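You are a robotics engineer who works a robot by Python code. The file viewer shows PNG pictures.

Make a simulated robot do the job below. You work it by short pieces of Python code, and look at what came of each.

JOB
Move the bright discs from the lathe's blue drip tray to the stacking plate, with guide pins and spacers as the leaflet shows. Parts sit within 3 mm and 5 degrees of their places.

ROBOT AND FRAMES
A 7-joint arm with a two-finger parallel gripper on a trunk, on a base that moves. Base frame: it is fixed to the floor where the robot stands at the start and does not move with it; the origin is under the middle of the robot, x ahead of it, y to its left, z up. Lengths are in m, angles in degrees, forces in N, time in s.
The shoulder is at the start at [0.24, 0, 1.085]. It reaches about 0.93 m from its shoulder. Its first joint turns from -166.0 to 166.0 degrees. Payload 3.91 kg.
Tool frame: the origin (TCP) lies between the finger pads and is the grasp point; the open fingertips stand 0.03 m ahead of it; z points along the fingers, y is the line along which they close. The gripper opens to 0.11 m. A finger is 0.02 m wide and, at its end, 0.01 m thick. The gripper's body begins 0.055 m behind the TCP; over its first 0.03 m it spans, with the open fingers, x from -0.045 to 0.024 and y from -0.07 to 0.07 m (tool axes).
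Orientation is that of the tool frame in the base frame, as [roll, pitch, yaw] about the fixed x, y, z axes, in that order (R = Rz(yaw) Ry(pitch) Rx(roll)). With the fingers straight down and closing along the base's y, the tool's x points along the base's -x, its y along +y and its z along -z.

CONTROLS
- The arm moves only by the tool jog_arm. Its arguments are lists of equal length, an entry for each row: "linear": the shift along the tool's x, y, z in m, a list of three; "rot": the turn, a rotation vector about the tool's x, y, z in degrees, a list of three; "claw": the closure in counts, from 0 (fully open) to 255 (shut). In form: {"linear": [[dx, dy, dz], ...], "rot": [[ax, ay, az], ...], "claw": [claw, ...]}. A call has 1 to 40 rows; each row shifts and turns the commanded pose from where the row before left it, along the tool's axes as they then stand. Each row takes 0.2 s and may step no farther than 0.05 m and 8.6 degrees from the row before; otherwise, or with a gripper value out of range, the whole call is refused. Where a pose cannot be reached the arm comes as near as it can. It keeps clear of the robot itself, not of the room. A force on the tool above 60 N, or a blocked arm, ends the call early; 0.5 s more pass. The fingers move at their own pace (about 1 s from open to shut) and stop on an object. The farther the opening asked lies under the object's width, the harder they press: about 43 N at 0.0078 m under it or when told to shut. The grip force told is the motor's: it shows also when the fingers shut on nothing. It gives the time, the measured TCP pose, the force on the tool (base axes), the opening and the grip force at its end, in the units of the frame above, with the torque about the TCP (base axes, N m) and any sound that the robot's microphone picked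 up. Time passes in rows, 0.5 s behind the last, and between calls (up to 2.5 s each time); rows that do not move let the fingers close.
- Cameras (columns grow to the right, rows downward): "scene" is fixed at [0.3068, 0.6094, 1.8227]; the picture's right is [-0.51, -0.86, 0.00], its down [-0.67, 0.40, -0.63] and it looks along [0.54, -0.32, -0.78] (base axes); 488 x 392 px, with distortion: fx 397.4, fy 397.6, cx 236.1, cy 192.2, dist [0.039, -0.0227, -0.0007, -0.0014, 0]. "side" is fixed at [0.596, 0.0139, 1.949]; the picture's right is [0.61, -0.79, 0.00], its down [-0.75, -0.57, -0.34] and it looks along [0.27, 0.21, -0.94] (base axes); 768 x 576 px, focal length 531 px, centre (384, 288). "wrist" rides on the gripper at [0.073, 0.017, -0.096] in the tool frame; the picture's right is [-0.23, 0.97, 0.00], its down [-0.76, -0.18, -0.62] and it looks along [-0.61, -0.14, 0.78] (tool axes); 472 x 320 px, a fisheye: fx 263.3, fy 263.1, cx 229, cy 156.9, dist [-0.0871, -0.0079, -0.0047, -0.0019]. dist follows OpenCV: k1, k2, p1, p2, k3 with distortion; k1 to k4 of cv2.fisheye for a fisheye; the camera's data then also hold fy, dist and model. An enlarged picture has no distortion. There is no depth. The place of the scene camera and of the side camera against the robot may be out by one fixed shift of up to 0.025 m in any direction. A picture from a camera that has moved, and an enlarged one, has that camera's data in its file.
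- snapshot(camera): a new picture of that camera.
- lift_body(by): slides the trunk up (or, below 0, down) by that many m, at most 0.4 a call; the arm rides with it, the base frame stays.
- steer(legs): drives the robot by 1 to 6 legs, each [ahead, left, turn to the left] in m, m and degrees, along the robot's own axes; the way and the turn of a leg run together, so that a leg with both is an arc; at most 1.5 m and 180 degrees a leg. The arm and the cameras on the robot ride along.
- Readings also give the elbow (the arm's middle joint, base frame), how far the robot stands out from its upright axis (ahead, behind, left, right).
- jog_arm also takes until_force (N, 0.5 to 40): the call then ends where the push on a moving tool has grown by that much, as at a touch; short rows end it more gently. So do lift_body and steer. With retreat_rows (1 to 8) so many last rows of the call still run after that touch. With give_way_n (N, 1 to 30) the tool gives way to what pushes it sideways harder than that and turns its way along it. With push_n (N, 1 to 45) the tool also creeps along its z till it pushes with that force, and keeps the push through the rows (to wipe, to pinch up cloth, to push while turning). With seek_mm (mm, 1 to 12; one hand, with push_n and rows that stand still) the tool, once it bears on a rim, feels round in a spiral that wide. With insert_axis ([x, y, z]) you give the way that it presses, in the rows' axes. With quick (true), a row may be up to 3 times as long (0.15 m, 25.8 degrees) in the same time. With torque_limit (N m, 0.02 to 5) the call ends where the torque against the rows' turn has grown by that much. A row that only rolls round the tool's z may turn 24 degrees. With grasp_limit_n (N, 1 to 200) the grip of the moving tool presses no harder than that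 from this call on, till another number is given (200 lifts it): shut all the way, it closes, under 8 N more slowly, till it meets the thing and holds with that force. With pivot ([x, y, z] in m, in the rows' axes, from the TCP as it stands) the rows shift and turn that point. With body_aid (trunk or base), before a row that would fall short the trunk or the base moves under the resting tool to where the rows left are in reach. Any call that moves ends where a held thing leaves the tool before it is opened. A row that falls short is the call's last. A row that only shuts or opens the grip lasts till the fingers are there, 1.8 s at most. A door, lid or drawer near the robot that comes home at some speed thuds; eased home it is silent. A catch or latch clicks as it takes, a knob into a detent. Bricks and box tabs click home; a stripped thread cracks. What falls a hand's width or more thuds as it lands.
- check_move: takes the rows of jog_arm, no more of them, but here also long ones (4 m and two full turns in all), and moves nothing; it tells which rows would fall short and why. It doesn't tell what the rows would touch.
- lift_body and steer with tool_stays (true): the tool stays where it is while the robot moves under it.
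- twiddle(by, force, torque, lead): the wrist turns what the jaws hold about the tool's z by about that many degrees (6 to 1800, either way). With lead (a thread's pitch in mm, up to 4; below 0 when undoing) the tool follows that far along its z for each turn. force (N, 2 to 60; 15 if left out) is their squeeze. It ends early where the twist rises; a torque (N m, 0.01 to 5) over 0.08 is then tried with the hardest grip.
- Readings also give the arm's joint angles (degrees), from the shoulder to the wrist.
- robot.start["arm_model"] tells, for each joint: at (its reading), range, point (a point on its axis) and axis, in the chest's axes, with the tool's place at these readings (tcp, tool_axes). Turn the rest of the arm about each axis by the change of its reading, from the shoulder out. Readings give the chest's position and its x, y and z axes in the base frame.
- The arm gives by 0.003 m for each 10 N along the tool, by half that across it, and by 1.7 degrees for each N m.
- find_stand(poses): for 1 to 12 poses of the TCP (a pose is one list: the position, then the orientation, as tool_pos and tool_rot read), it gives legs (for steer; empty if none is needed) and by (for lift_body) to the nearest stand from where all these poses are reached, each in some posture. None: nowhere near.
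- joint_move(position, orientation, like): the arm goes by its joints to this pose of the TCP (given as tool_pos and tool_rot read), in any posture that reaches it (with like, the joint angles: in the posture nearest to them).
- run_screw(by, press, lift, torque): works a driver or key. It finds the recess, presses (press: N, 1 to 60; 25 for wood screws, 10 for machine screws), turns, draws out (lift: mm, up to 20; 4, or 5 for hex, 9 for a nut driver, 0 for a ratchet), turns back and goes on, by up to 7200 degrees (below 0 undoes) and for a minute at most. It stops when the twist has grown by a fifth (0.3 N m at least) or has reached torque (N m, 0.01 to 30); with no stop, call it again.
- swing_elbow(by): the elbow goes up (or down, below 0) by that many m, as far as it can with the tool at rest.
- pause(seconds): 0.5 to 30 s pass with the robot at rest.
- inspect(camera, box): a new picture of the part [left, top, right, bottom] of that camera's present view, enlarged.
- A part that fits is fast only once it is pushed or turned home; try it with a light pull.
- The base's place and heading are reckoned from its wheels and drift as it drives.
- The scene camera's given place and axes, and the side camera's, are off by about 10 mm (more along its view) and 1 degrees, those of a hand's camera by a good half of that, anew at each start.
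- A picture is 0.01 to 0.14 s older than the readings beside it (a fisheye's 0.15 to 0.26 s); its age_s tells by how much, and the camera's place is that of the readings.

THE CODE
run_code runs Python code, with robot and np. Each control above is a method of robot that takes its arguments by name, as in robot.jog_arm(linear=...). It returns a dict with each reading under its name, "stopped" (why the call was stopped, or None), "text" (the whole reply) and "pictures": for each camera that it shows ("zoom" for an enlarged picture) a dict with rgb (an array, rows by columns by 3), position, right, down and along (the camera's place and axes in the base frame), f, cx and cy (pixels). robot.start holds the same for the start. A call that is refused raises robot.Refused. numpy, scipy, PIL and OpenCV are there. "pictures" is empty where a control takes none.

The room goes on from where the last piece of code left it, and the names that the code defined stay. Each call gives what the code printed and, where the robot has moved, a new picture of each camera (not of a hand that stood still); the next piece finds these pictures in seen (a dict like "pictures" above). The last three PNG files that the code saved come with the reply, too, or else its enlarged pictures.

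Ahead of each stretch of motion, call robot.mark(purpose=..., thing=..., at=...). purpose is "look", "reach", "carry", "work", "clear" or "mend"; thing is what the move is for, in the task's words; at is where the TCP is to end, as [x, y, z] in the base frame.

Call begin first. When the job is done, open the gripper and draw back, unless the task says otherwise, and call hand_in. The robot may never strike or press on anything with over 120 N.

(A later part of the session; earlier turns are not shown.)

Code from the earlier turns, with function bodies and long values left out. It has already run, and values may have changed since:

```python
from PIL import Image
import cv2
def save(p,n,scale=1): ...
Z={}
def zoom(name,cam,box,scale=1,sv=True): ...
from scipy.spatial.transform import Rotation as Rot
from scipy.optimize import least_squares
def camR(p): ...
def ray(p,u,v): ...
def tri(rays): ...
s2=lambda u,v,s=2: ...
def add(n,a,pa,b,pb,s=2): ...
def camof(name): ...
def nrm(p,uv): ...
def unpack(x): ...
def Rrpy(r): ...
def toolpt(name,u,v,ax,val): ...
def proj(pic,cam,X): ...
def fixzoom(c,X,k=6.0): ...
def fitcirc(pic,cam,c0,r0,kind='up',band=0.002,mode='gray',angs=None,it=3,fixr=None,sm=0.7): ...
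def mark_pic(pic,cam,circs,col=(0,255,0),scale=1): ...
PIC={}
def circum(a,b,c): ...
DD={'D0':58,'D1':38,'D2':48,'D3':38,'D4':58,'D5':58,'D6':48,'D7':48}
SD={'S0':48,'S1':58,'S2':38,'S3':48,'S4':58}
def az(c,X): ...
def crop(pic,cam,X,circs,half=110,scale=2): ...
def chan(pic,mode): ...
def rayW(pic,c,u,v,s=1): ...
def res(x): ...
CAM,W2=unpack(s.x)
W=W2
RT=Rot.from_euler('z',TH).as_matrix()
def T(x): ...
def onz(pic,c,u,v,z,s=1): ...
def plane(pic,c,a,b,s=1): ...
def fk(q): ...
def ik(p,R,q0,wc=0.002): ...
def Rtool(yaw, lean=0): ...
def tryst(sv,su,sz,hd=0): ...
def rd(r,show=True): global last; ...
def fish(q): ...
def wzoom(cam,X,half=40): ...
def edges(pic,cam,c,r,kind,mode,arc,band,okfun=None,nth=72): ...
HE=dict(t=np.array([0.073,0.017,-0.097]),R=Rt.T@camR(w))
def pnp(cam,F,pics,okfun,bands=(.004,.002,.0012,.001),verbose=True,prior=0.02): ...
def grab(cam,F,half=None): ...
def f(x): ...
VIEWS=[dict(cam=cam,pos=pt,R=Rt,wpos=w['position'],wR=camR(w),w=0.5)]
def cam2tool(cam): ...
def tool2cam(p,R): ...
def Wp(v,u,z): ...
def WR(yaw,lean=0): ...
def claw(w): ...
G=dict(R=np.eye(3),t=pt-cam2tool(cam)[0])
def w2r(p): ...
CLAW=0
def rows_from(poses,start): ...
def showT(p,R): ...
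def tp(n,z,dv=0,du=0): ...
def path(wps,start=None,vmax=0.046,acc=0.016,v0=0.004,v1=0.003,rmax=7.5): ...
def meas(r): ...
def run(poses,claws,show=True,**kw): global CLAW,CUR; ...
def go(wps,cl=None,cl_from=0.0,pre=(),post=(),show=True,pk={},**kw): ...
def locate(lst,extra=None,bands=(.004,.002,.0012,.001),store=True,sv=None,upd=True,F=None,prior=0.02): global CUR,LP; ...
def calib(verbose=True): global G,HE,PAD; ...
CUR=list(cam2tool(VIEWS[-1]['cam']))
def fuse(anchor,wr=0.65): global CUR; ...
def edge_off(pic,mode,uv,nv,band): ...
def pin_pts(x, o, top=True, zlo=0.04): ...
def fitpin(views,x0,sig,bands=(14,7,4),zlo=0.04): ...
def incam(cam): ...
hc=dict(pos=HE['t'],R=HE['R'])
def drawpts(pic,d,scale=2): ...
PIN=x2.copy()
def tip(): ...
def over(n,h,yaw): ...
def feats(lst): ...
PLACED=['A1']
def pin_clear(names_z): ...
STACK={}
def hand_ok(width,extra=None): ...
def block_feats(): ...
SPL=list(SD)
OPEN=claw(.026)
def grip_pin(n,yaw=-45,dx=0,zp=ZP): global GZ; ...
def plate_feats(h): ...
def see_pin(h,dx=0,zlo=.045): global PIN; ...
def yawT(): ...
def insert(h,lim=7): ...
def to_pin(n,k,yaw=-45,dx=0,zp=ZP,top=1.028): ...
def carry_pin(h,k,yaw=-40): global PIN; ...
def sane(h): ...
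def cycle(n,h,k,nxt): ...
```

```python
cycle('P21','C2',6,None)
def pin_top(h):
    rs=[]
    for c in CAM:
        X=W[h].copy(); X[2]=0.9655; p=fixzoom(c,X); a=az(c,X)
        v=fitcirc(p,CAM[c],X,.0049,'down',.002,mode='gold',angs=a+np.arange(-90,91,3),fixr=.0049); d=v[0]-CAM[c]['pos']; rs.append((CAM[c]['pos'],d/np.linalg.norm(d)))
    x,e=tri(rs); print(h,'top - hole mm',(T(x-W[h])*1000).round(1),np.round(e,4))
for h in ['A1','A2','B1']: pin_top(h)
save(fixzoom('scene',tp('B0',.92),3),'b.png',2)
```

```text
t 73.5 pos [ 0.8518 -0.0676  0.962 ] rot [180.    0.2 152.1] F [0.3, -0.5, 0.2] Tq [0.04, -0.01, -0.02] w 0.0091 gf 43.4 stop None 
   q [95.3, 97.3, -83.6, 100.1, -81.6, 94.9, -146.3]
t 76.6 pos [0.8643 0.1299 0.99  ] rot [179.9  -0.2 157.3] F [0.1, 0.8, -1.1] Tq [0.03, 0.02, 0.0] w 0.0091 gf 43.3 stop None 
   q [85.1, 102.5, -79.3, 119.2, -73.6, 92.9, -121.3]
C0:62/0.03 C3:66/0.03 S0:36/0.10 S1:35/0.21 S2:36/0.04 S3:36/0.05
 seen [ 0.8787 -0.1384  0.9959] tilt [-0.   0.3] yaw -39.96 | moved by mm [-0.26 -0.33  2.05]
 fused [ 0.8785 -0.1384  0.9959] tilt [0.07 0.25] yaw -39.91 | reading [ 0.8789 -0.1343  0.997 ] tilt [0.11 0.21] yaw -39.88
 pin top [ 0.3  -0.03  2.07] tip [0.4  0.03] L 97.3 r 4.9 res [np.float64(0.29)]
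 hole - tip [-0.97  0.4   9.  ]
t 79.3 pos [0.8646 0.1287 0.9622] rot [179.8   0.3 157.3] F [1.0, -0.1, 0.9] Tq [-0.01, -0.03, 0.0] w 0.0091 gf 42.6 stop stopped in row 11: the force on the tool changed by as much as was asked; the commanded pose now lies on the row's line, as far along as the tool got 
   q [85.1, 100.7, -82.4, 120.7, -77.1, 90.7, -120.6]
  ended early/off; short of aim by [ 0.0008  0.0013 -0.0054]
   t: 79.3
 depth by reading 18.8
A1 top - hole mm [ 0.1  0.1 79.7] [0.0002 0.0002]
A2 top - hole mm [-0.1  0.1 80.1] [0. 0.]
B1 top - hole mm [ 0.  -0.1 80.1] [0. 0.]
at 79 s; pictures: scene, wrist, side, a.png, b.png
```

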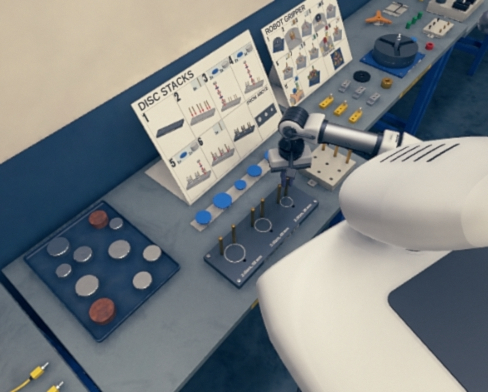

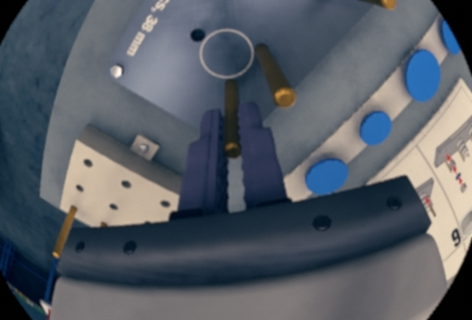

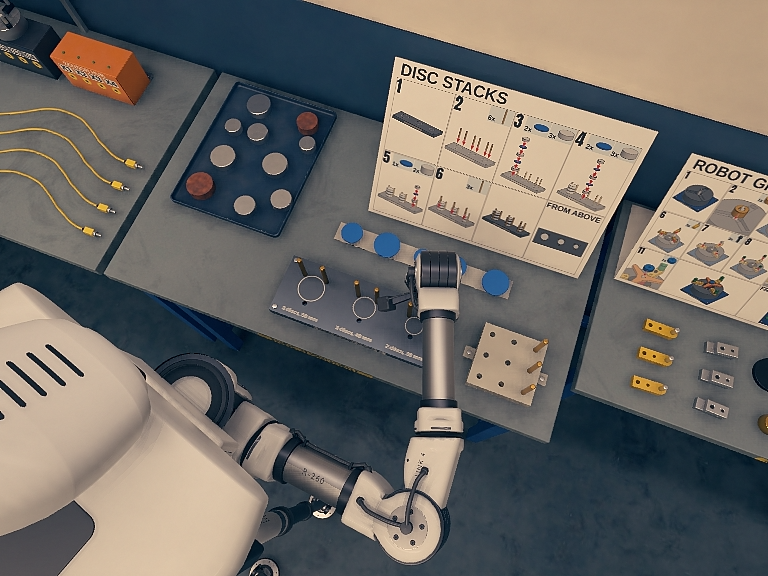

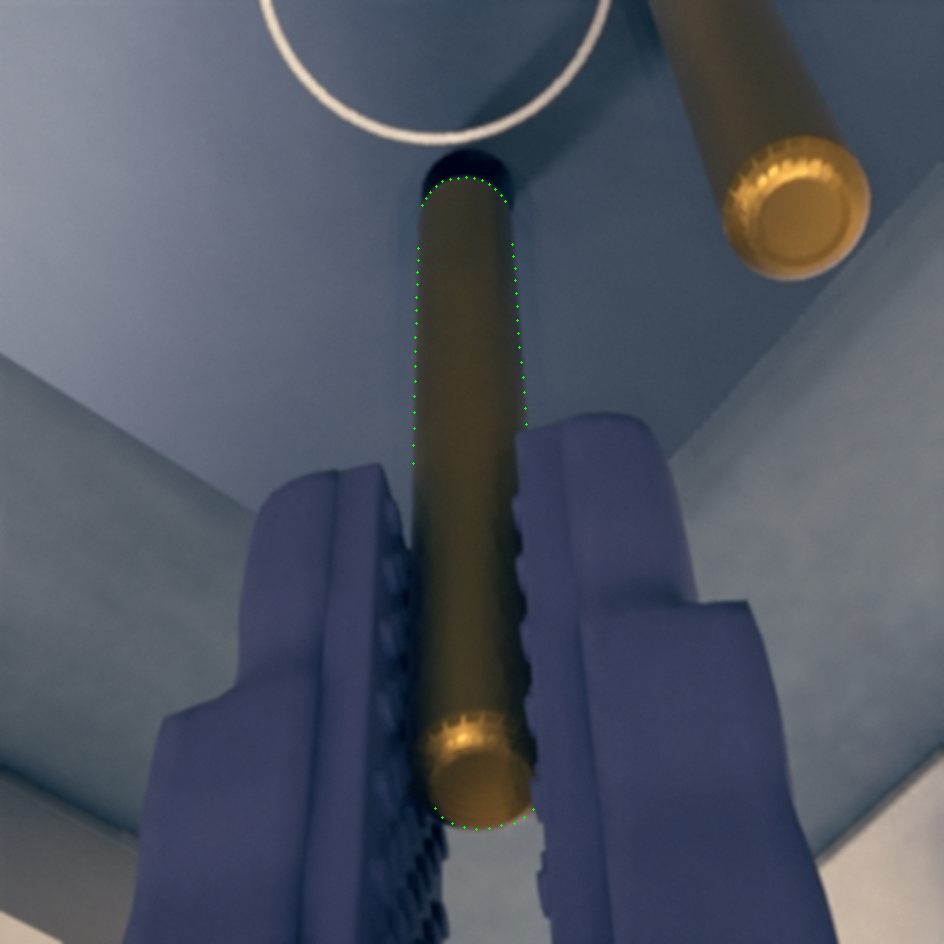

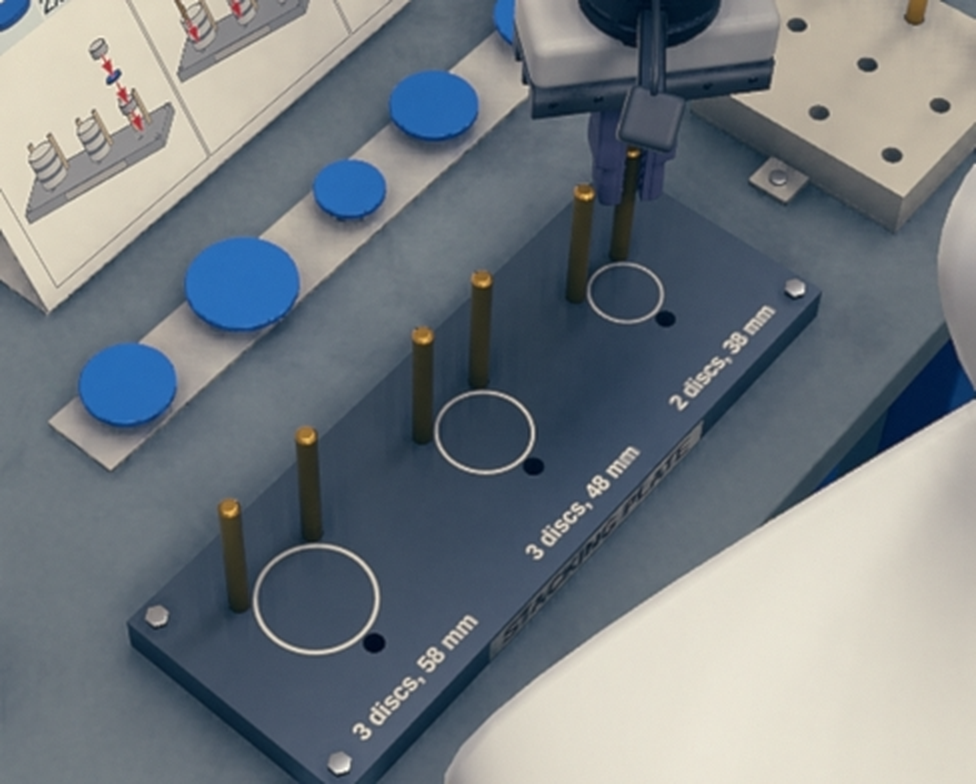

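```python
for n,r in [('R0',.0245),('R1',.029)]:
    rs=[]
    for c in CAM:
        X=W[n].copy(); X[2]=.892; a=az(c,X)
        v=fitcirc(PIC[n,c],CAM[c],X,r,'down',.004,mode='gold',angs=a+np.arange(-85,86,3)); d=v[0]-CAM[c]['pos']; rs.append((CAM[c]['pos'],d/np.linalg.norm(d))); print(n,c,v[1:])
    x,e=tri(rs); W[n]=x; print(n,T(x).round(4),e)
GY={'D5':0,'D4':0,'D0':0,'D6':0,'D7':-82,'D2':-35,'D1':0,'D3':-112}
def topview(pic,c,z,v0,v1,u0,u1,k=2500):
    vv,uu=np.meshgrid(np.arange(v1,v0,-1/k),np.arange(u1,u0,-1/k),indexing='ij')
    X=np.c_[vv.ravel(),uu.ravel(),np.full(vv.size,z)]@RT.T; uv=proj(pic,CAM[c],X).astype(np.float32)
    return cv2.remap(pic['rgb'],uv[:,0].reshape(vv.shape),uv[:,1].reshape(vv.shape),cv2.INTER_CUBIC), (lambda v,u:(int((u1-u)*k),int((v1-v)*k)))
ims=[]
for c,pn in [('side','sd_tray'),('scene','sc_tray')]:
    im,px=topview(Z[pn],c,.879,.93,1.32,.2,.52,2200)
    for n,y in GY.items():
        cT=T(W[n]); r=DD[n]/2000; Rz=Rot.from_euler('z',y,degrees=True).as_matrix()[:2,:2]
        cv2.circle(im,px(*cT[:2]),int(r*2200),(0,255,0),1)
        for sg in(1,-1):
            pts=[px(*(cT[:2]+Rz@[a,sg*b])) for a,b in [(-.01,r+.007),(.01,r+.007),(.01,r+.016),(-.01,r+.016)]]; cv2.polylines(im,[np.array(pts)],True,(255,255,0),1)
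    ims.append(im)
Image.fromarray(np.hstack(ims)).save('a.png')
good=[V for V in VIEWS[6:] if V['w']==1]
dd=np.array([V['pos']-w2r(cam2tool(V['cam'])[0]) for V in good]); print(len(good),(dd*1000).round(1))
G['t']=G['t']+dd.mean(0)
```

```text
R0 scene (np.float64(0.024933453777681577), np.float64(0.03870743990850786))
R0 side (np.float64(0.02486875553989848), np.float64(0.02832712822915806))
R0 [1.2413 0.284  0.8907] [np.float64(7.415788736827183e-06), np.float64(7.415788736871271e-06)]
R1 scene (np.float64(0.02998288846063772), np.float64(0.02453208542252394))
R1 side (np.float64(0.029869668643700845), np.float64(0.013781520361619282))
R1 [1.0011 0.444  0.8905] [np.float64(2.6379287433639074e-05), np.float64(2.6379287433829877e-05)]
9 [[-0.9  1.7 -0.4]
 [ 0.1  3.2  1. ]
 [-0.7  3.9  1. ]
 [ 0.5  2.7  1.1]
 [-0.8  2.   0.9]
 [-1.3  2.5  1.7]
 [-0.2  2.4 -0.4]
 [-0.1  1.9  1.3]
 [-1.   4.   1.1]]
at 79 s; pictures: a.png
```

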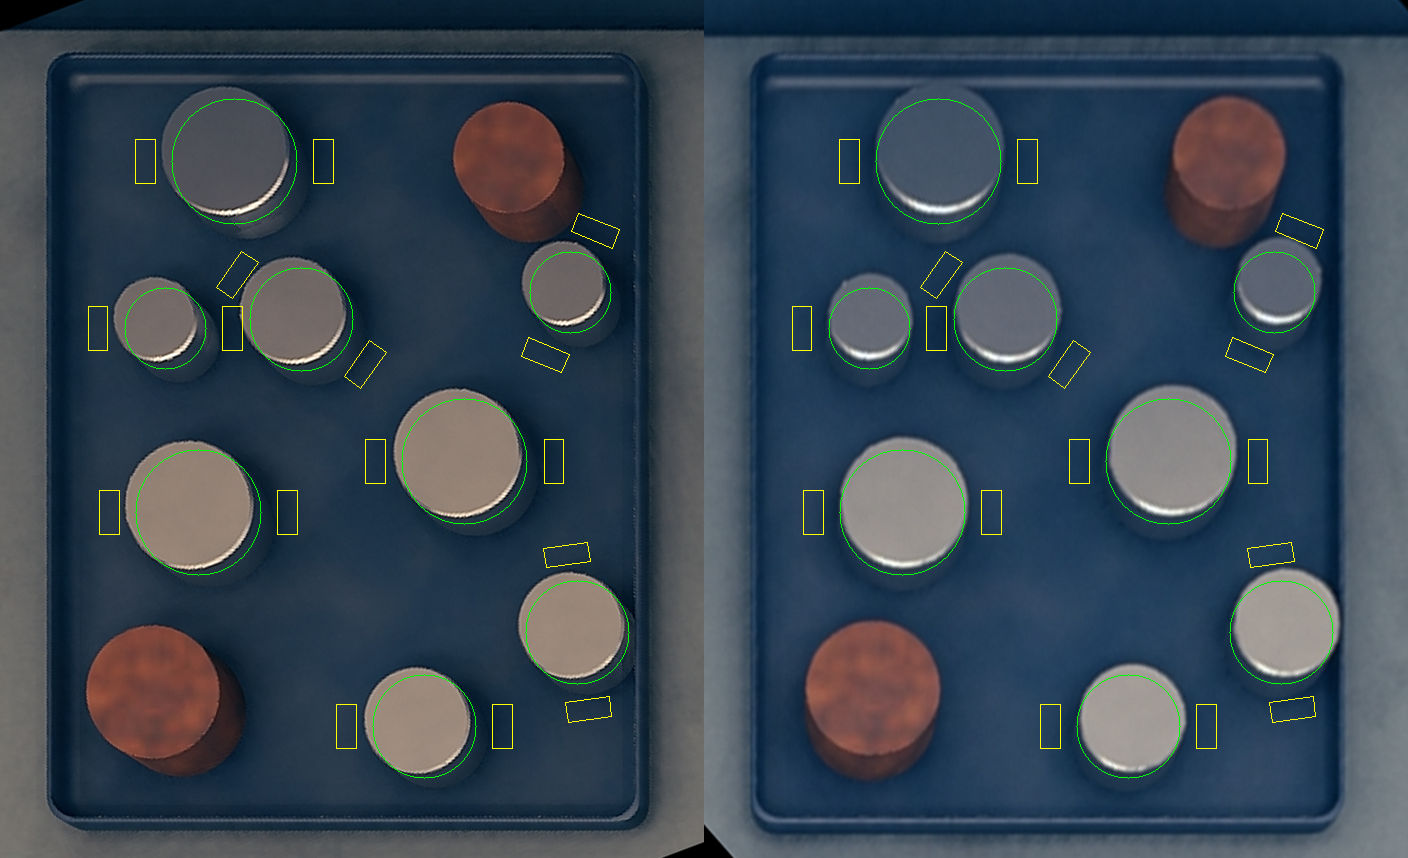

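```python
DL=list(DD); RR_={'R0':.0249,'R1':.0299}
_feats2=feats
def feats(lst):
    F=_feats2([n for n in lst if n[0] not in 'RT'])
    for n in lst:
        if n[0]=='R': F[n]=(W[n],RR_[n],'down','gold','far')
        if n[0]=='T': F[n]=(np.r_[W[n[1:]][:2],0.9661],.0049,'down','gold','far')
    return F
def tray_feats(): return DL+['R0','R1']
HELD=None
def reach_disc(n,prev,cl_rel,lean=0,dx=0,top=1.028):
    p,R=CUR; up=p.copy(); up[2]=top; R2=WR(GY[n],lean); d=DD[n]/1000
    robot.mark(purpose='clear',thing=prev,at=w2r(up).tolist())
    run([tuple(CUR)],[cl_rel],show=False)
    aim=grasp_pose(n,lean,dx)[0]; hov=aim+[0,0,.026]
    robot.mark(purpose='reach',thing=f'bright disc, {DD[n]} mm',at=w2r(aim).tolist())
    go([(up,R,.022),(np.r_[aim[:2],.995],R2,.07),(hov,R2)],cl=claw(d+.014),cl_from=1.05,post=[claw(d+.014)]*2,pk=dict(acc=.013))
    locate(tray_feats(),bands=(.005,.002,.001)); fuse(W[n]); print(' disc in tool',(CUR[1].T@(W[n]-CUR[0])*1000).round(2))
    Image.fromarray(mark_pic(LP[2][n],LP[0],[v[:2] for v in LP[1].values()])).save('a.png')
OVL={58:.013,48:.013,38:.0105}
def grasp_pose(n,lean=0,dx=0):
    R=WR(GY[n],lean); tipc=np.r_[W[n][:2],0.888-OVL[DD[n]]]
    return tipc-R@[dx,0,.03],R
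reach_disc('D5','guide pin 6',OPEN)
for h in ['B2','C1','C2']: pin_top(h)
```

```text
t 84.3 pos [0.9552 0.6258 0.9259] rot [ 179.8    0.2 -162.8] F [-0.1, 0.4, 0.0] Tq [0.03, 0.01, 0.02] w 0.0722 gf 0.1 stop None 
   q [7.3, 100.4, -94.1, 85.5, -79.5, 86.5, -119.4]
D1:66/0.17 D2:14/0.08 D3:52/0.03 D4:65/0.20 D5:72/0.11 D7:72/0.05
 seen [1.112  0.3099 0.9304] tilt [-0.01 -0.36] yaw -0.11 | moved by mm [ 1.58  1.19 -0.64]
 fused [1.112  0.3098 0.9304] tilt [ 0.14 -0.25] yaw -0.02 | reading [1.1119 0.3099 0.9322] tilt [ 0.21 -0.19] yaw 0.02
 disc in tool [ 1.86 -1.18 43.56]
B2 top - hole mm [ 2.5  0.8 74.3] [0.0004 0.0004]
C1 top - hole mm [ 0.1 -0.2 79. ] [0.0005 0.0005]
C2 top - hole mm [ 0.2 -0.4 80.1] [0. 0.]
at 84 s; pictures: scene, wrist, side, a.png
```

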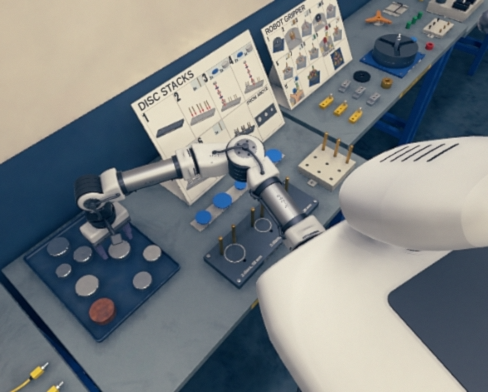

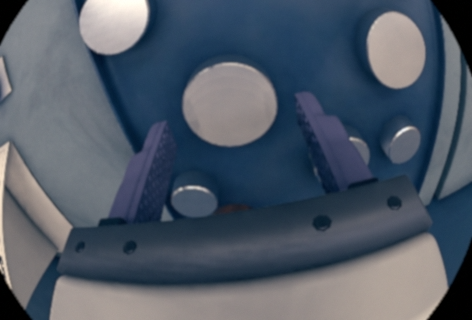

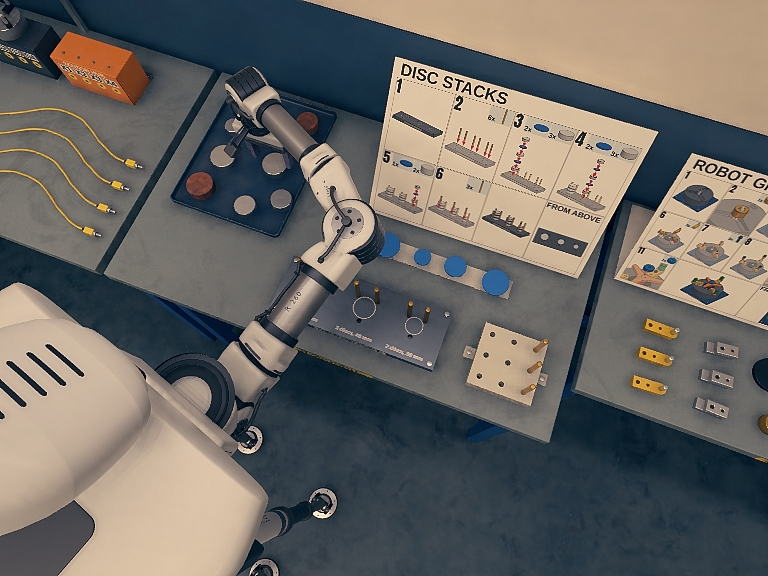

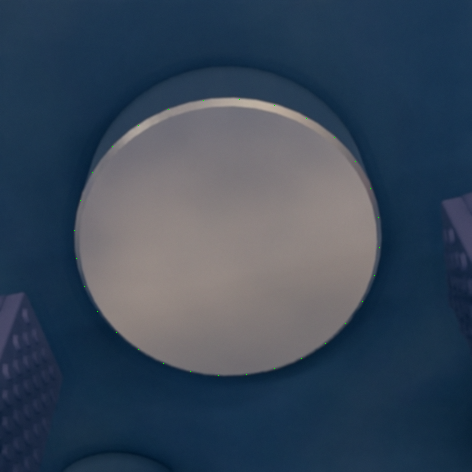

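```python
ZT={g:0.8861 for g in 'ABC'}   # top of each stack
def grip_disc(n,lean=0,dx=0):
    global HELD
    aim,R=grasp_pose(n,lean,dx); d=DD[n]/1000
    go([(aim+[0,0,.019],R,.004),(aim,R)],post=[claw(d-.012)],pk=dict(vmax=.016,acc=.009))
    DL.remove(n); assert abs(last['grip_width']-d)<.004
    HELD=dict(n=n,r=d/2,h=.020,c=R.T@(np.r_[W[n][:2],.868]-aim),R=R.T@np.eye(3),lean=lean)   # bottom centre in the tool frame
def place_pose(g,dv,dz,yaw=0):
    R=WR(yaw,HELD['lean']); return tp(g+'0',ZT[g]+dz,dv)-R@HELD['c'],R
def held_box():
    c=HELD['c']; r=HELD['r']+.002; h=HELD['h']; return [((c[0]-r,-r,c[2]-h-.004),(c[0]+r,r,c[2]+.004))]
def stack_feats(g):
    L=[a+i for a in 'ABC' for i in '03' if not(i=='0' and a in STACK) and a+i not in PLACED]
    return L+['T'+h for h in PLACED if h[0]==g]+SPL
def carry(g,thing,dv=-.007,dz=.008,lift=.05):
    p,R=CUR; aim,R2=place_pose(g,dv,dz); top=0.9676+.014+HELD['c'][2]; top=max(top,1.012)
    robot.mark(purpose='carry',thing=thing,at=w2r(place_pose(g,0,0)[0]).tolist())
    go([(np.r_[p[:2],top+.006],R,lift),(np.r_[aim[:2],top+.008],R2,.022),(aim,R2)],post=[CLAW]*2,pk=dict(acc=.012))
    locate(stack_feats(g),extra=held_box(),bands=(.004,.002,.001)); fuse(np.r_[W[g+'0'][:2],ZT[g]])
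    pw=wzoom(hc,HELD['c']-[0,0,HELD['h']/2],85); Z['held']=pw; save(pw,'a.png',2)
grip_disc('D5'); carry('A','bright disc, 58 mm')
save(fixzoom('scene',tp('A0',.92)),'b.png',2)
```

```text
t 86.0 pos [0.9546 0.6246 0.9011] rot [-179.9   -0.2 -162.9] F [0.3, 2.1, 0.0] Tq [-0.02, 0.0, -0.02] w 0.0571 gf 43.1 stop None 
   q [7.2, 98.6, -95.9, 85.9, -81.0, 85.0, -119.1]
t 90.3 pos [0.7699 0.3583 0.9271] rot [-179.9   -0.2 -162.9] F [-0.1, -0.3, -3.2] Tq [0.01, -0.02, 0.02] w 0.0571 gf 43.5 stop None 
   q [59.4, 100.0, -82.6, 143.3, -78.1, 86.6, -112.8]
A3:30/0.01 B0:72/0.04 B3:65/0.02 C0:62/0.06 C3:67/0.11
 seen [0.8548 0.1088 0.9326] tilt [-0.2   0.37] yaw -0.01 | moved by mm [ 0.3  -0.74  1.52]
 fused [0.8547 0.1087 0.9326] tilt [-0.13  0.26] yaw -0.05 | reading [0.8559 0.1091 0.9333] tilt [-0.09  0.21] yaw -0.08
at 90 s; pictures: scene, wrist, side, a.png, b.png
```

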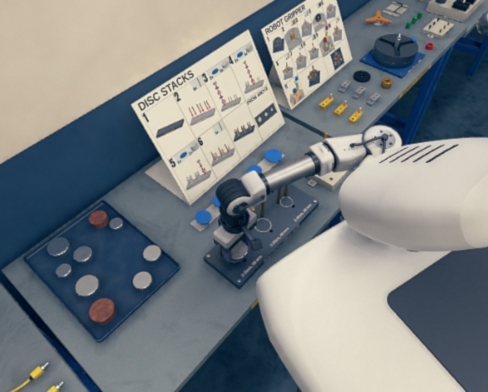

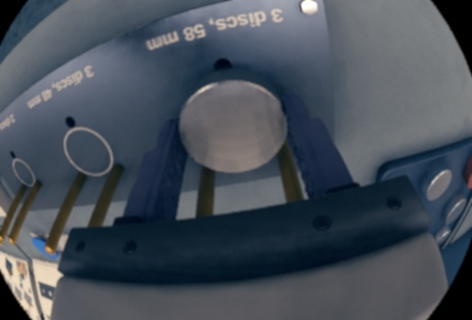

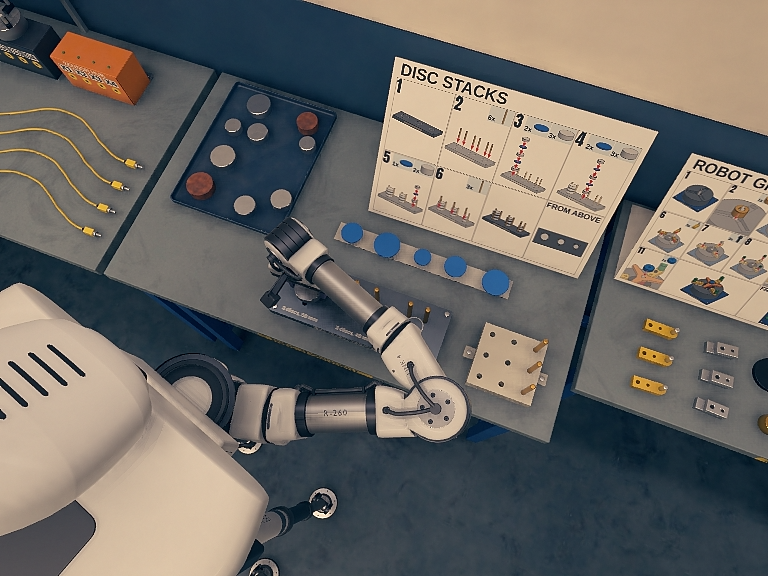

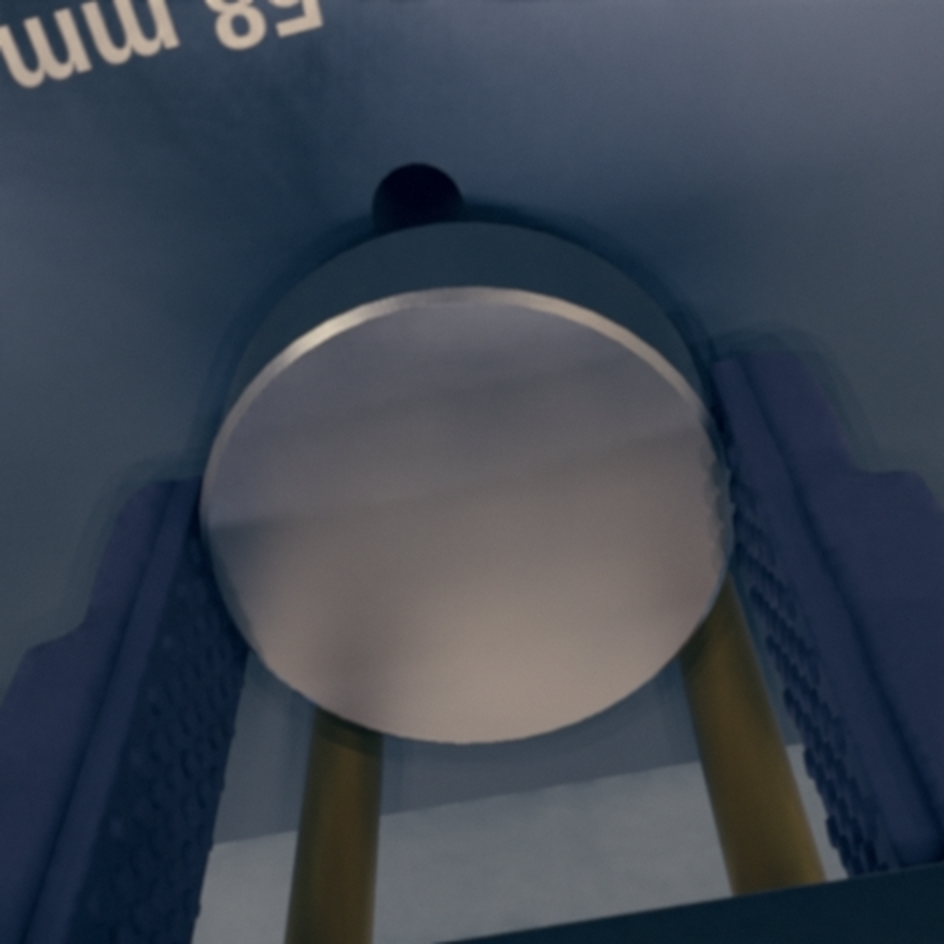

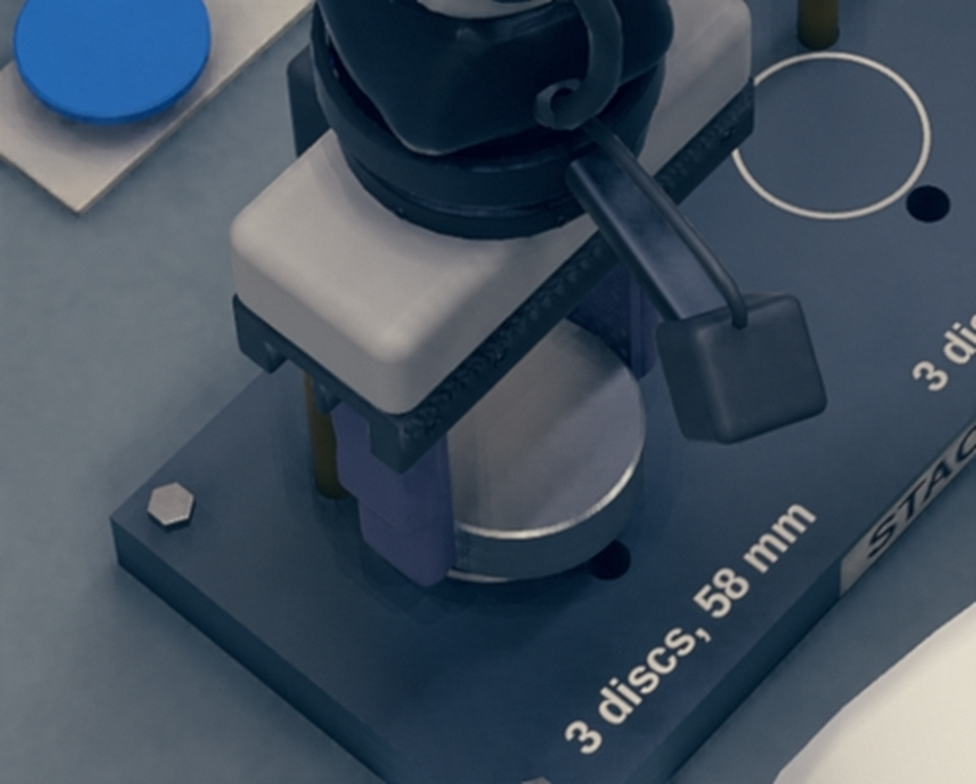

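```python
def fit_held(verbose=True):
    # frame: tool origin, axes of the part (z up)
    Rp=HELD['R']; cam=dict(pos=Rp.T@HE['t'],R=Rp.T@HE['R']); pic=Z['held']; r=HELD['r']; h=HELD['h']
    c0=Rp.T@HELD['c']; c=c0.copy(); d=c-cam['pos']; a=np.arctan2(d[1],d[0])
    if h>.01: arcs=[(np.pi,72,r-.00005,h-.0012,'red'),(0,50,r-.0012,h,'red')]
    else: arcs=[(np.pi,66,r-.0001,.0005,'blue'),(0,50,r-.0004,h-.0001,'blue')]
    def model(c,k):
        off,sp,rr,zz,mode=arcs[k]; th=a+off+np.radians(np.linspace(-sp,sp,36)); N=np.c_[np.cos(th),np.sin(th),0*th]; return c+[0,0,zz]+N*rr,N
    for band in (16,8,3):
        data=[]
        for k in range(2):
            P,N=model(c,k); uv=proj(pic,cam,P); tv=proj(pic,cam,P+np.cross(N,[0,0,1])*1e-4)-uv; nv=np.c_[-tv[:,1],tv[:,0]]; nv/=np.linalg.norm(nv,axis=1)[:,None]; nv*=np.sign((nv*(proj(pic,cam,P+N*1e-4)-uv)).sum(1))[:,None]
            e,ok=edge_off(pic,arcs[k][4],uv,nv,band); data.append((e,nv,ok))
        def f(x,split=False):
            r_=[(((proj(pic,cam,model(x,k)[0])-e)*nv).sum(1)*ok)/1.0 for k,(e,nv,ok) in enumerate(data)]
            if split: return r_
            return np.r_[np.concatenate(r_),(x-c0)/[.003,.003,.0006]]
        c=least_squares(f,c,x_scale=.001,loss='soft_l1').x
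    print(' held: assumed',(HELD['c']*1000).round(2),'seen',(Rp@c*1000).round(2),'res',[np.median(abs(x)).round(2) for x in f(c,True)],[int(x[2].sum()) for x in data])
    Image.fromarray(drawpts(pic,(np.vstack([x[0] for x in data]),None,np.r_[data[0][2],data[1][2]]),2)).save('a.png')
    return Rp@c
c=fit_held()
print('bottom centre - ring',(T(CUR[0]+CUR[1]@c-W['A0'])*1000).round(2))
```

```text
held: assumed [ 0.  0. 37.] seen [ 0.61  0.04 37.26] res [np.float64(0.18), np.float64(0.18)] [36, 36]
bottom centre - ring [-7.57 -0.83  9.24]
at 90 s; pictures: a.png
```

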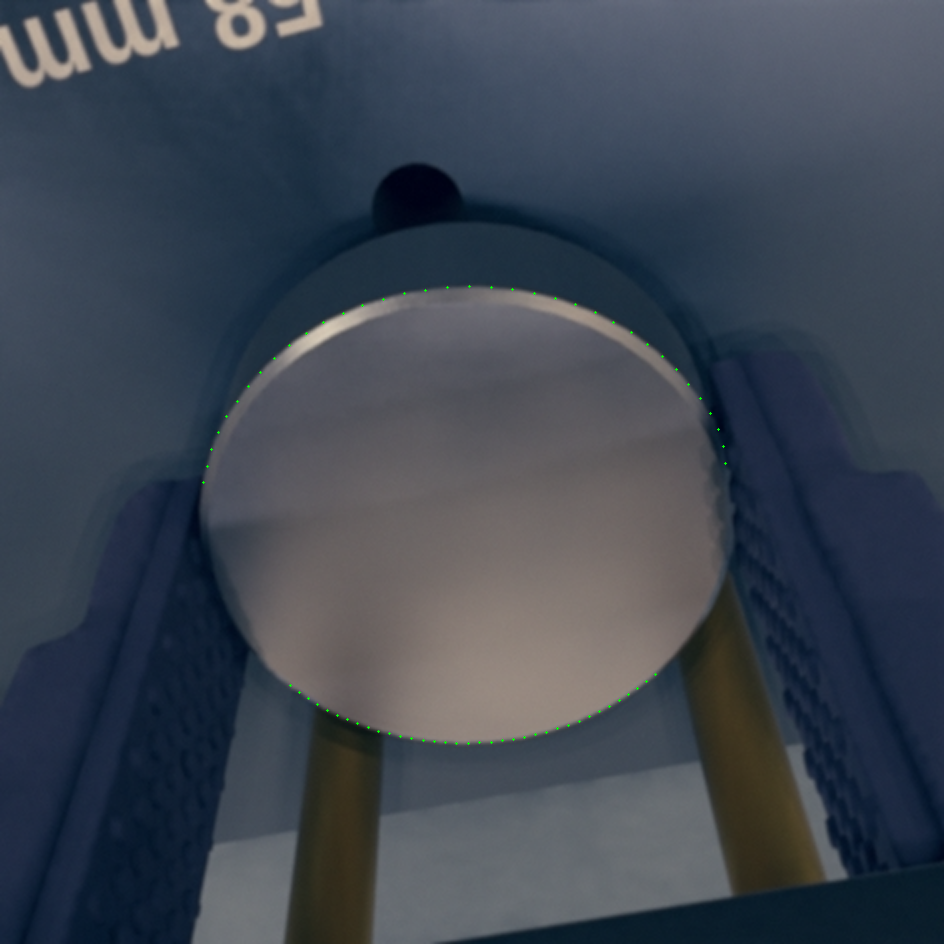

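```python
def put(g,lim=3,dv=.0002):
    b=T(CUR[0]+CUR[1]@HELD['c']-np.r_[W[g+'0'][:2],ZT[g]]); assert abs(b[1])<.004 and -.012<b[0]<0 and b[2]>.003,b
    st=[(b[0]*.62,b[2]*.8),(b[0]*.22,b[2]*.58),(dv,.0032),(dv,.0016),(dv,.0003),(dv,-.001),(dv,-.0023),(dv,-.0036),(dv,-.005)]
    poses=[place_pose(g,a,z) for a,z in st]
    run(poses,[CLAW]*len(poses),until_force=lim)
    locate(stack_feats(g),extra=held_box(),bands=(.003,.002,.001),store=False); fuse(np.r_[W[g+'0'][:2],ZT[g]])
    Z['held']=wzoom(hc,HELD['c']-[0,0,HELD['h']/2],85); c=fit_held()
    b=T(CUR[0]+CUR[1]@c-np.r_[W[g+'0'][:2],ZT[g]]); print(' bottom centre - place',(b*1000).round(2)); return b
HELD['c']=c
b=put('A')
```

```text
t 92.1 pos [0.7746 0.3599 0.9184] rot [ 179.8    0.3 -162.8] F [0.4, -0.1, -2.3] Tq [-0.02, -0.01, -0.02] w 0.0571 gf 42.8 stop stopped in row 7: the force on the tool changed by as much as was asked; the commanded pose now lies on the row's line, as far along as the tool got 
   q [58.7, 99.4, -84.3, 142.5, -79.9, 85.8, -113.0]
  ended early/off; short of aim by [ 0.0026  0.0006 -0.0056]
   t: 92.1
A3:54/0.01 B0:72/0.05 B3:65/0.02 C0:62/0.06 C3:66/0.08
 seen [0.862  0.1094 0.9242] tilt [0.07 0.04] yaw -0.01 | moved by mm [2.33 0.56 0.32]
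 fused [0.8618 0.1093 0.9242] tilt [ 0.16 -0.18] yaw 0.01 | reading [0.8608 0.1092 0.9246] tilt [ 0.21 -0.29] yaw 0.02
 held: assumed [ 0.61  0.04 37.26] seen [5.900e-01 1.000e-02 3.729e+01] res [np.float64(0.18), np.float64(0.19)] [36, 36]
 bottom centre - place [-0.11 -0.03  0.84]
at 92 s; pictures: scene, wrist, side, a.png
```

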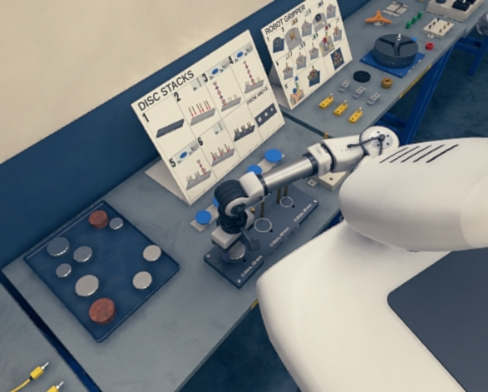

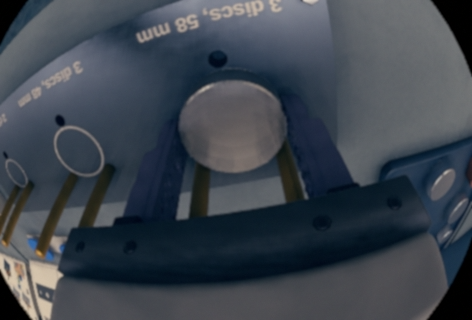

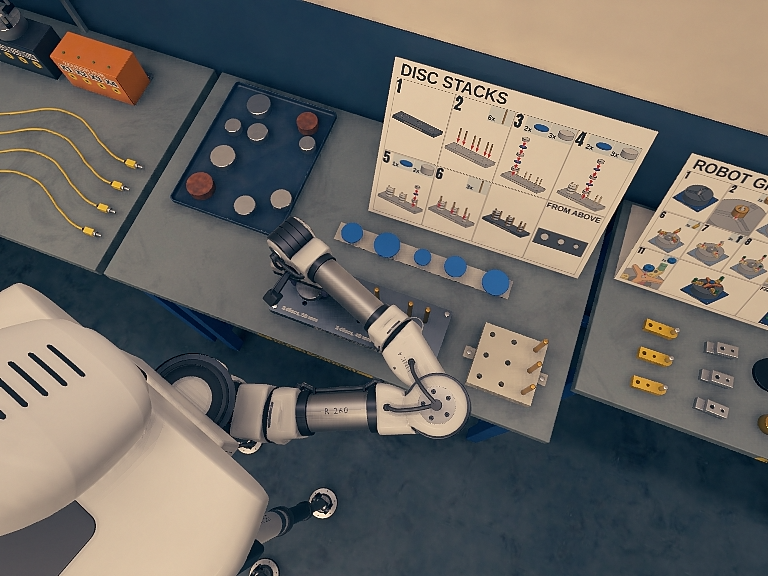

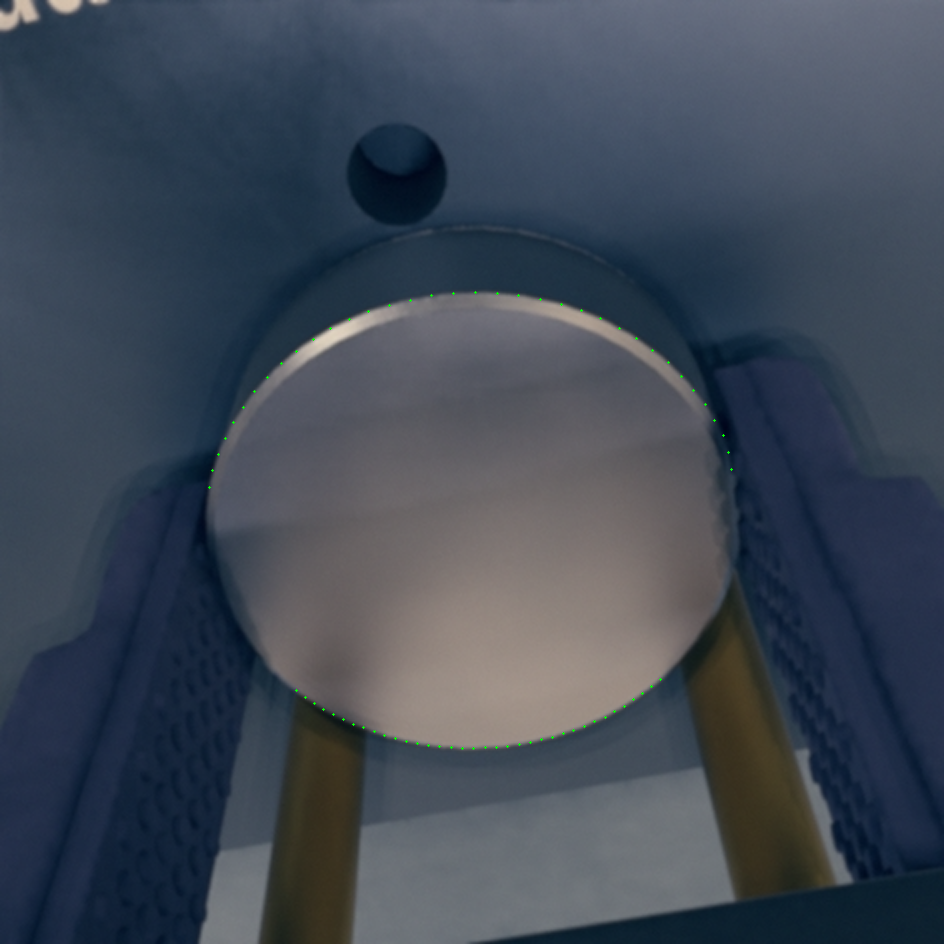

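```python
SZ0=0.8782; SY={'S0':0,'S1':0,'S2':-12,'S3':-20,'S4':-30}; TIPB=0.0006
def sp_pose(n,dx=0):
    R=WR(SY[n]); return np.r_[W[n][:2],SZ0-TIPB]-R@[dx,0,.03],R
def done(g):
    global HELD
    ZT[g]+=HELD['h']; STACK[g]=ZT[g]; d=HELD['r']*2; HELD=None; return claw(d+.013)
def reach_spacer(n,prev,cl_rel,dx=0,top=1.026):
    global HELD
    p,R=CUR; up=p.copy(); up[2]=top; aim,R2=sp_pose(n,dx); d=SD[n]/1000
    robot.mark(purpose='clear',thing=prev,at=w2r(up).tolist())
    run([tuple(CUR)],[cl_rel],show=False)
    robot.mark(purpose='reach',thing=f'spacer, {SD[n]} mm',at=w2r(aim).tolist())
    go([(up,R,.022),(np.r_[aim[:2],top-.008],R2,.05),(aim+[0,0,.014],R2)],post=[cl_rel]*2,pk=dict(acc=.013))
    locate(SPL+['T'+h for h in PLACED],bands=(.005,.002,.001),store=False); fuse(W[n])
    HELD=dict(n=n,r=d/2,h=.004,c=CUR[1].T@(np.r_[W[n][:2],SZ0]-CUR[0]),R=CUR[1].T,lean=0)
    Z['held']=wzoom(hc,HELD['c'],80); c=fit_held(); HELD['c']=c
reach_spacer('S1','bright disc, 58 mm',done('A'))
def see_top(g,z,r,kind):
    rs=[]
    for c in CAM:
        X=np.r_[W[g+'0'][:2],z]; p=fixzoom(c,X); a=az(c,X); PIC['top',c]=p
        if kind=='disc': v=fitcirc(p,CAM[c],X,r,'down',.002,mode='red',angs=a+180+np.arange(-70,71,2),fixr=r)
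        else: v=fitcirc(p,CAM[c],X,r,'down',.002,mode='blue',angs=a+np.arange(-85,86,2),fixr=r)
        d=v[0]-CAM[c]['pos']; rs.append((CAM[c]['pos'],d/np.linalg.norm(d))); print('  ',c,(T(v[0]-X)*1000).round(2),round(v[2],3))
    x,e=tri(rs); print(g,kind,'edge centre - ring',(T(x-W[g+'0'])*1000).round(2),np.round(e,4))
see_top('A',.8861+.0188,.029,'disc')
```

```text
t 96.4 pos [0.955  0.2981 0.9171] rot [ 179.9    0.2 -162.8] F [-0.3, 0.6, 0.4] Tq [0.0, -0.01, 0.01] w 0.0708 gf 0.1 stop None 
   q [54.8, 95.0, -87.4, 110.8, -84.6, 90.4, -140.9]
S0:33/0.04 S1:36/0.03 S2:29/0.09 S3:36/0.07 S4:35/0.08
 seen [ 1.0146 -0.0036  0.9224] tilt [0.02 0.3 ] yaw 0.03 | moved by mm [ 1.02 -0.06  0.76]
 fused [ 1.0144 -0.0036  0.9224] tilt [ 0.08 -0.02] yaw 0.02 | reading [ 1.0149 -0.0031  0.9233] tilt [ 0.11 -0.19] yaw 0.02
 held: assumed [ 0.81  0.05 44.16] seen [ 6.900e-01 -3.000e-02  4.404e+01] res [np.float64(0.44), np.float64(0.2)] [36, 36]
   scene [ 0.22 -0.04  0.  ] 0.028
   side [1.52 0.5  0.  ] 0.155
A disc edge centre - ring [ 0.72  0.19 19.24] [0.0007 0.0007]
at 96 s; pictures: scene, wrist, side, a.png
```

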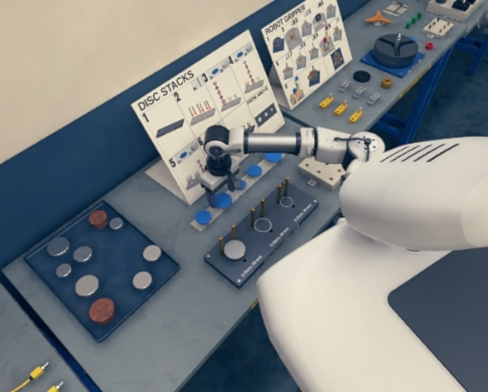

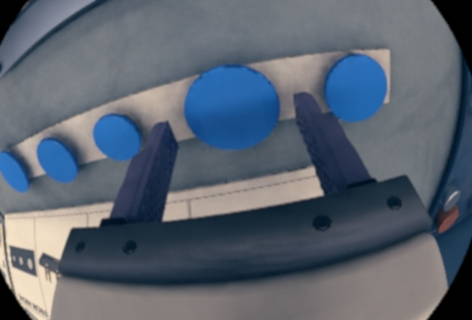

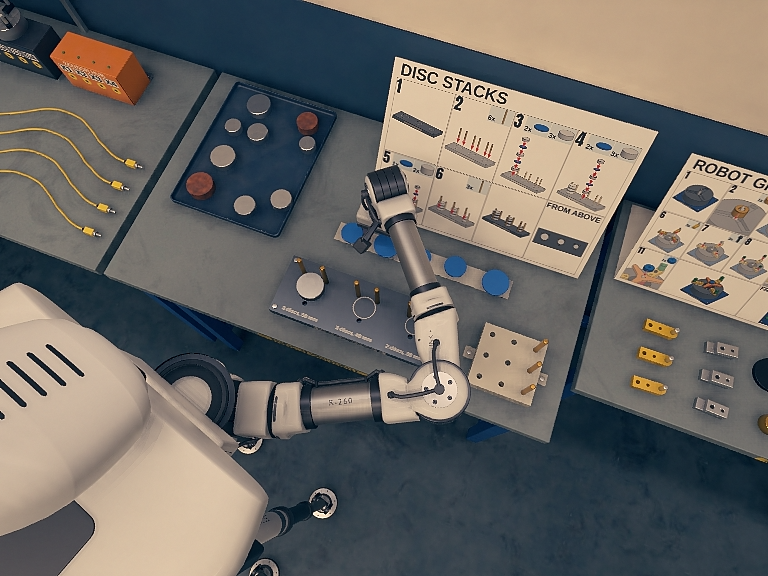

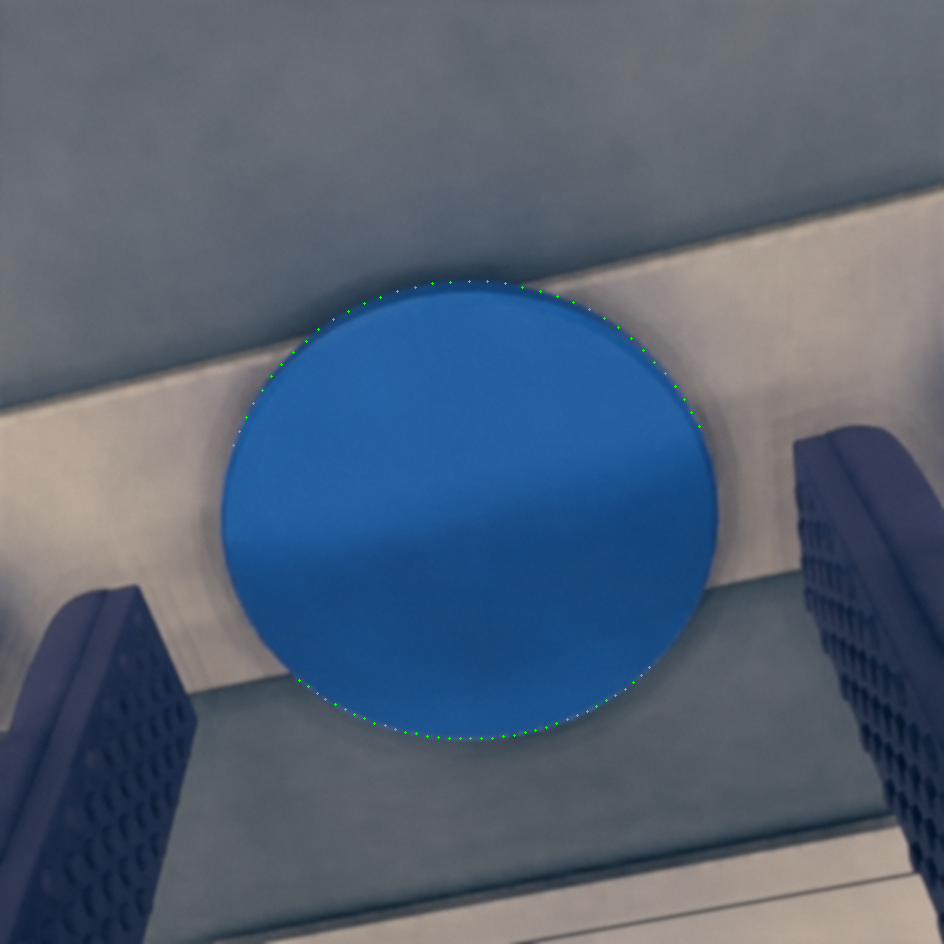

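```python
def grip_spacer(n,dx=0):
    global HELD
    aim,R=sp_pose(n,dx); d=SD[n]/1000
    go([(aim+[0,0,.008],R,.003),(aim,R)],post=[CLAW,claw(d-.005)],pk=dict(vmax=.008,acc=.005))
    SPL.remove(n); assert abs(last['grip_width']-d)<.003
    HELD=dict(n=n,r=d/2,h=.004,c=R.T@(np.r_[W[n][:2],SZ0]-aim),R=R.T@np.eye(3),lean=0)
grip_spacer('S1')
Z['held']=wzoom(hc,HELD['c'],85); c=fit_held(); assert .026<c[2]<.0315
HELD['c']=c
carry('A','spacer, 58 mm',lift=.035); c=fit_held(); HELD['c']=c
print('bottom centre - place',(T(CUR[0]+CUR[1]@c-np.r_[W['A0'][:2],ZT['A']])*1000).round(2))
save(fixzoom('scene',tp('A0',.92)),'b.png',2)
```

```text
t 98.3 pos [0.9534 0.2983 0.9021] rot [-1.796e+02 -1.000e-01 -1.628e+02] F [-0.2, 0.0, -0.5] Tq [0.02, -0.01, -0.03] w 0.0567 gf 20.8 stop None 
   q [54.5, 94.2, -89.1, 110.9, -85.9, 89.6, -140.5]
 held: assumed [ 0.   0.  29.4] seen [1.400e-01 2.000e-02 2.881e+01] res [np.float64(0.47), np.float64(0.19)] [36, 36]
t 102.0 pos [0.7683 0.3604 0.9355] rot [-1.798e+02 -1.000e-01 -1.629e+02] F [0.4, -0.4, 0.0] Tq [-0.01, -0.04, 0.0] w 0.0567 gf 20.9 stop None 
   q [59.0, 99.8, -80.9, 143.2, -76.9, 87.9, -112.3]
A3:50/0.02 B0:72/0.04 B3:65/0.03 C0:62/0.06 C3:66/0.10
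 seen [0.8535 0.1104 0.9421] tilt [-0.36  0.38] yaw 0.05 | moved by mm [-1.11  0.92 -0.83]
 fused [0.8534 0.1103 0.9421] tilt [-0.25  0.2 ] yaw -0.03 | reading [0.855  0.1116 0.9417] tilt [-0.19  0.11] yaw -0.08
 held: assumed [1.400e-01 2.000e-02 2.881e+01] seen [ 0.24  0.06 28.6 ] res [np.float64(0.21), np.float64(0.24)] [36, 36]
bottom centre - place [-8.43  0.77  7.36]
at 102 s; pictures: scene, wrist, side, a.png, b.png
```

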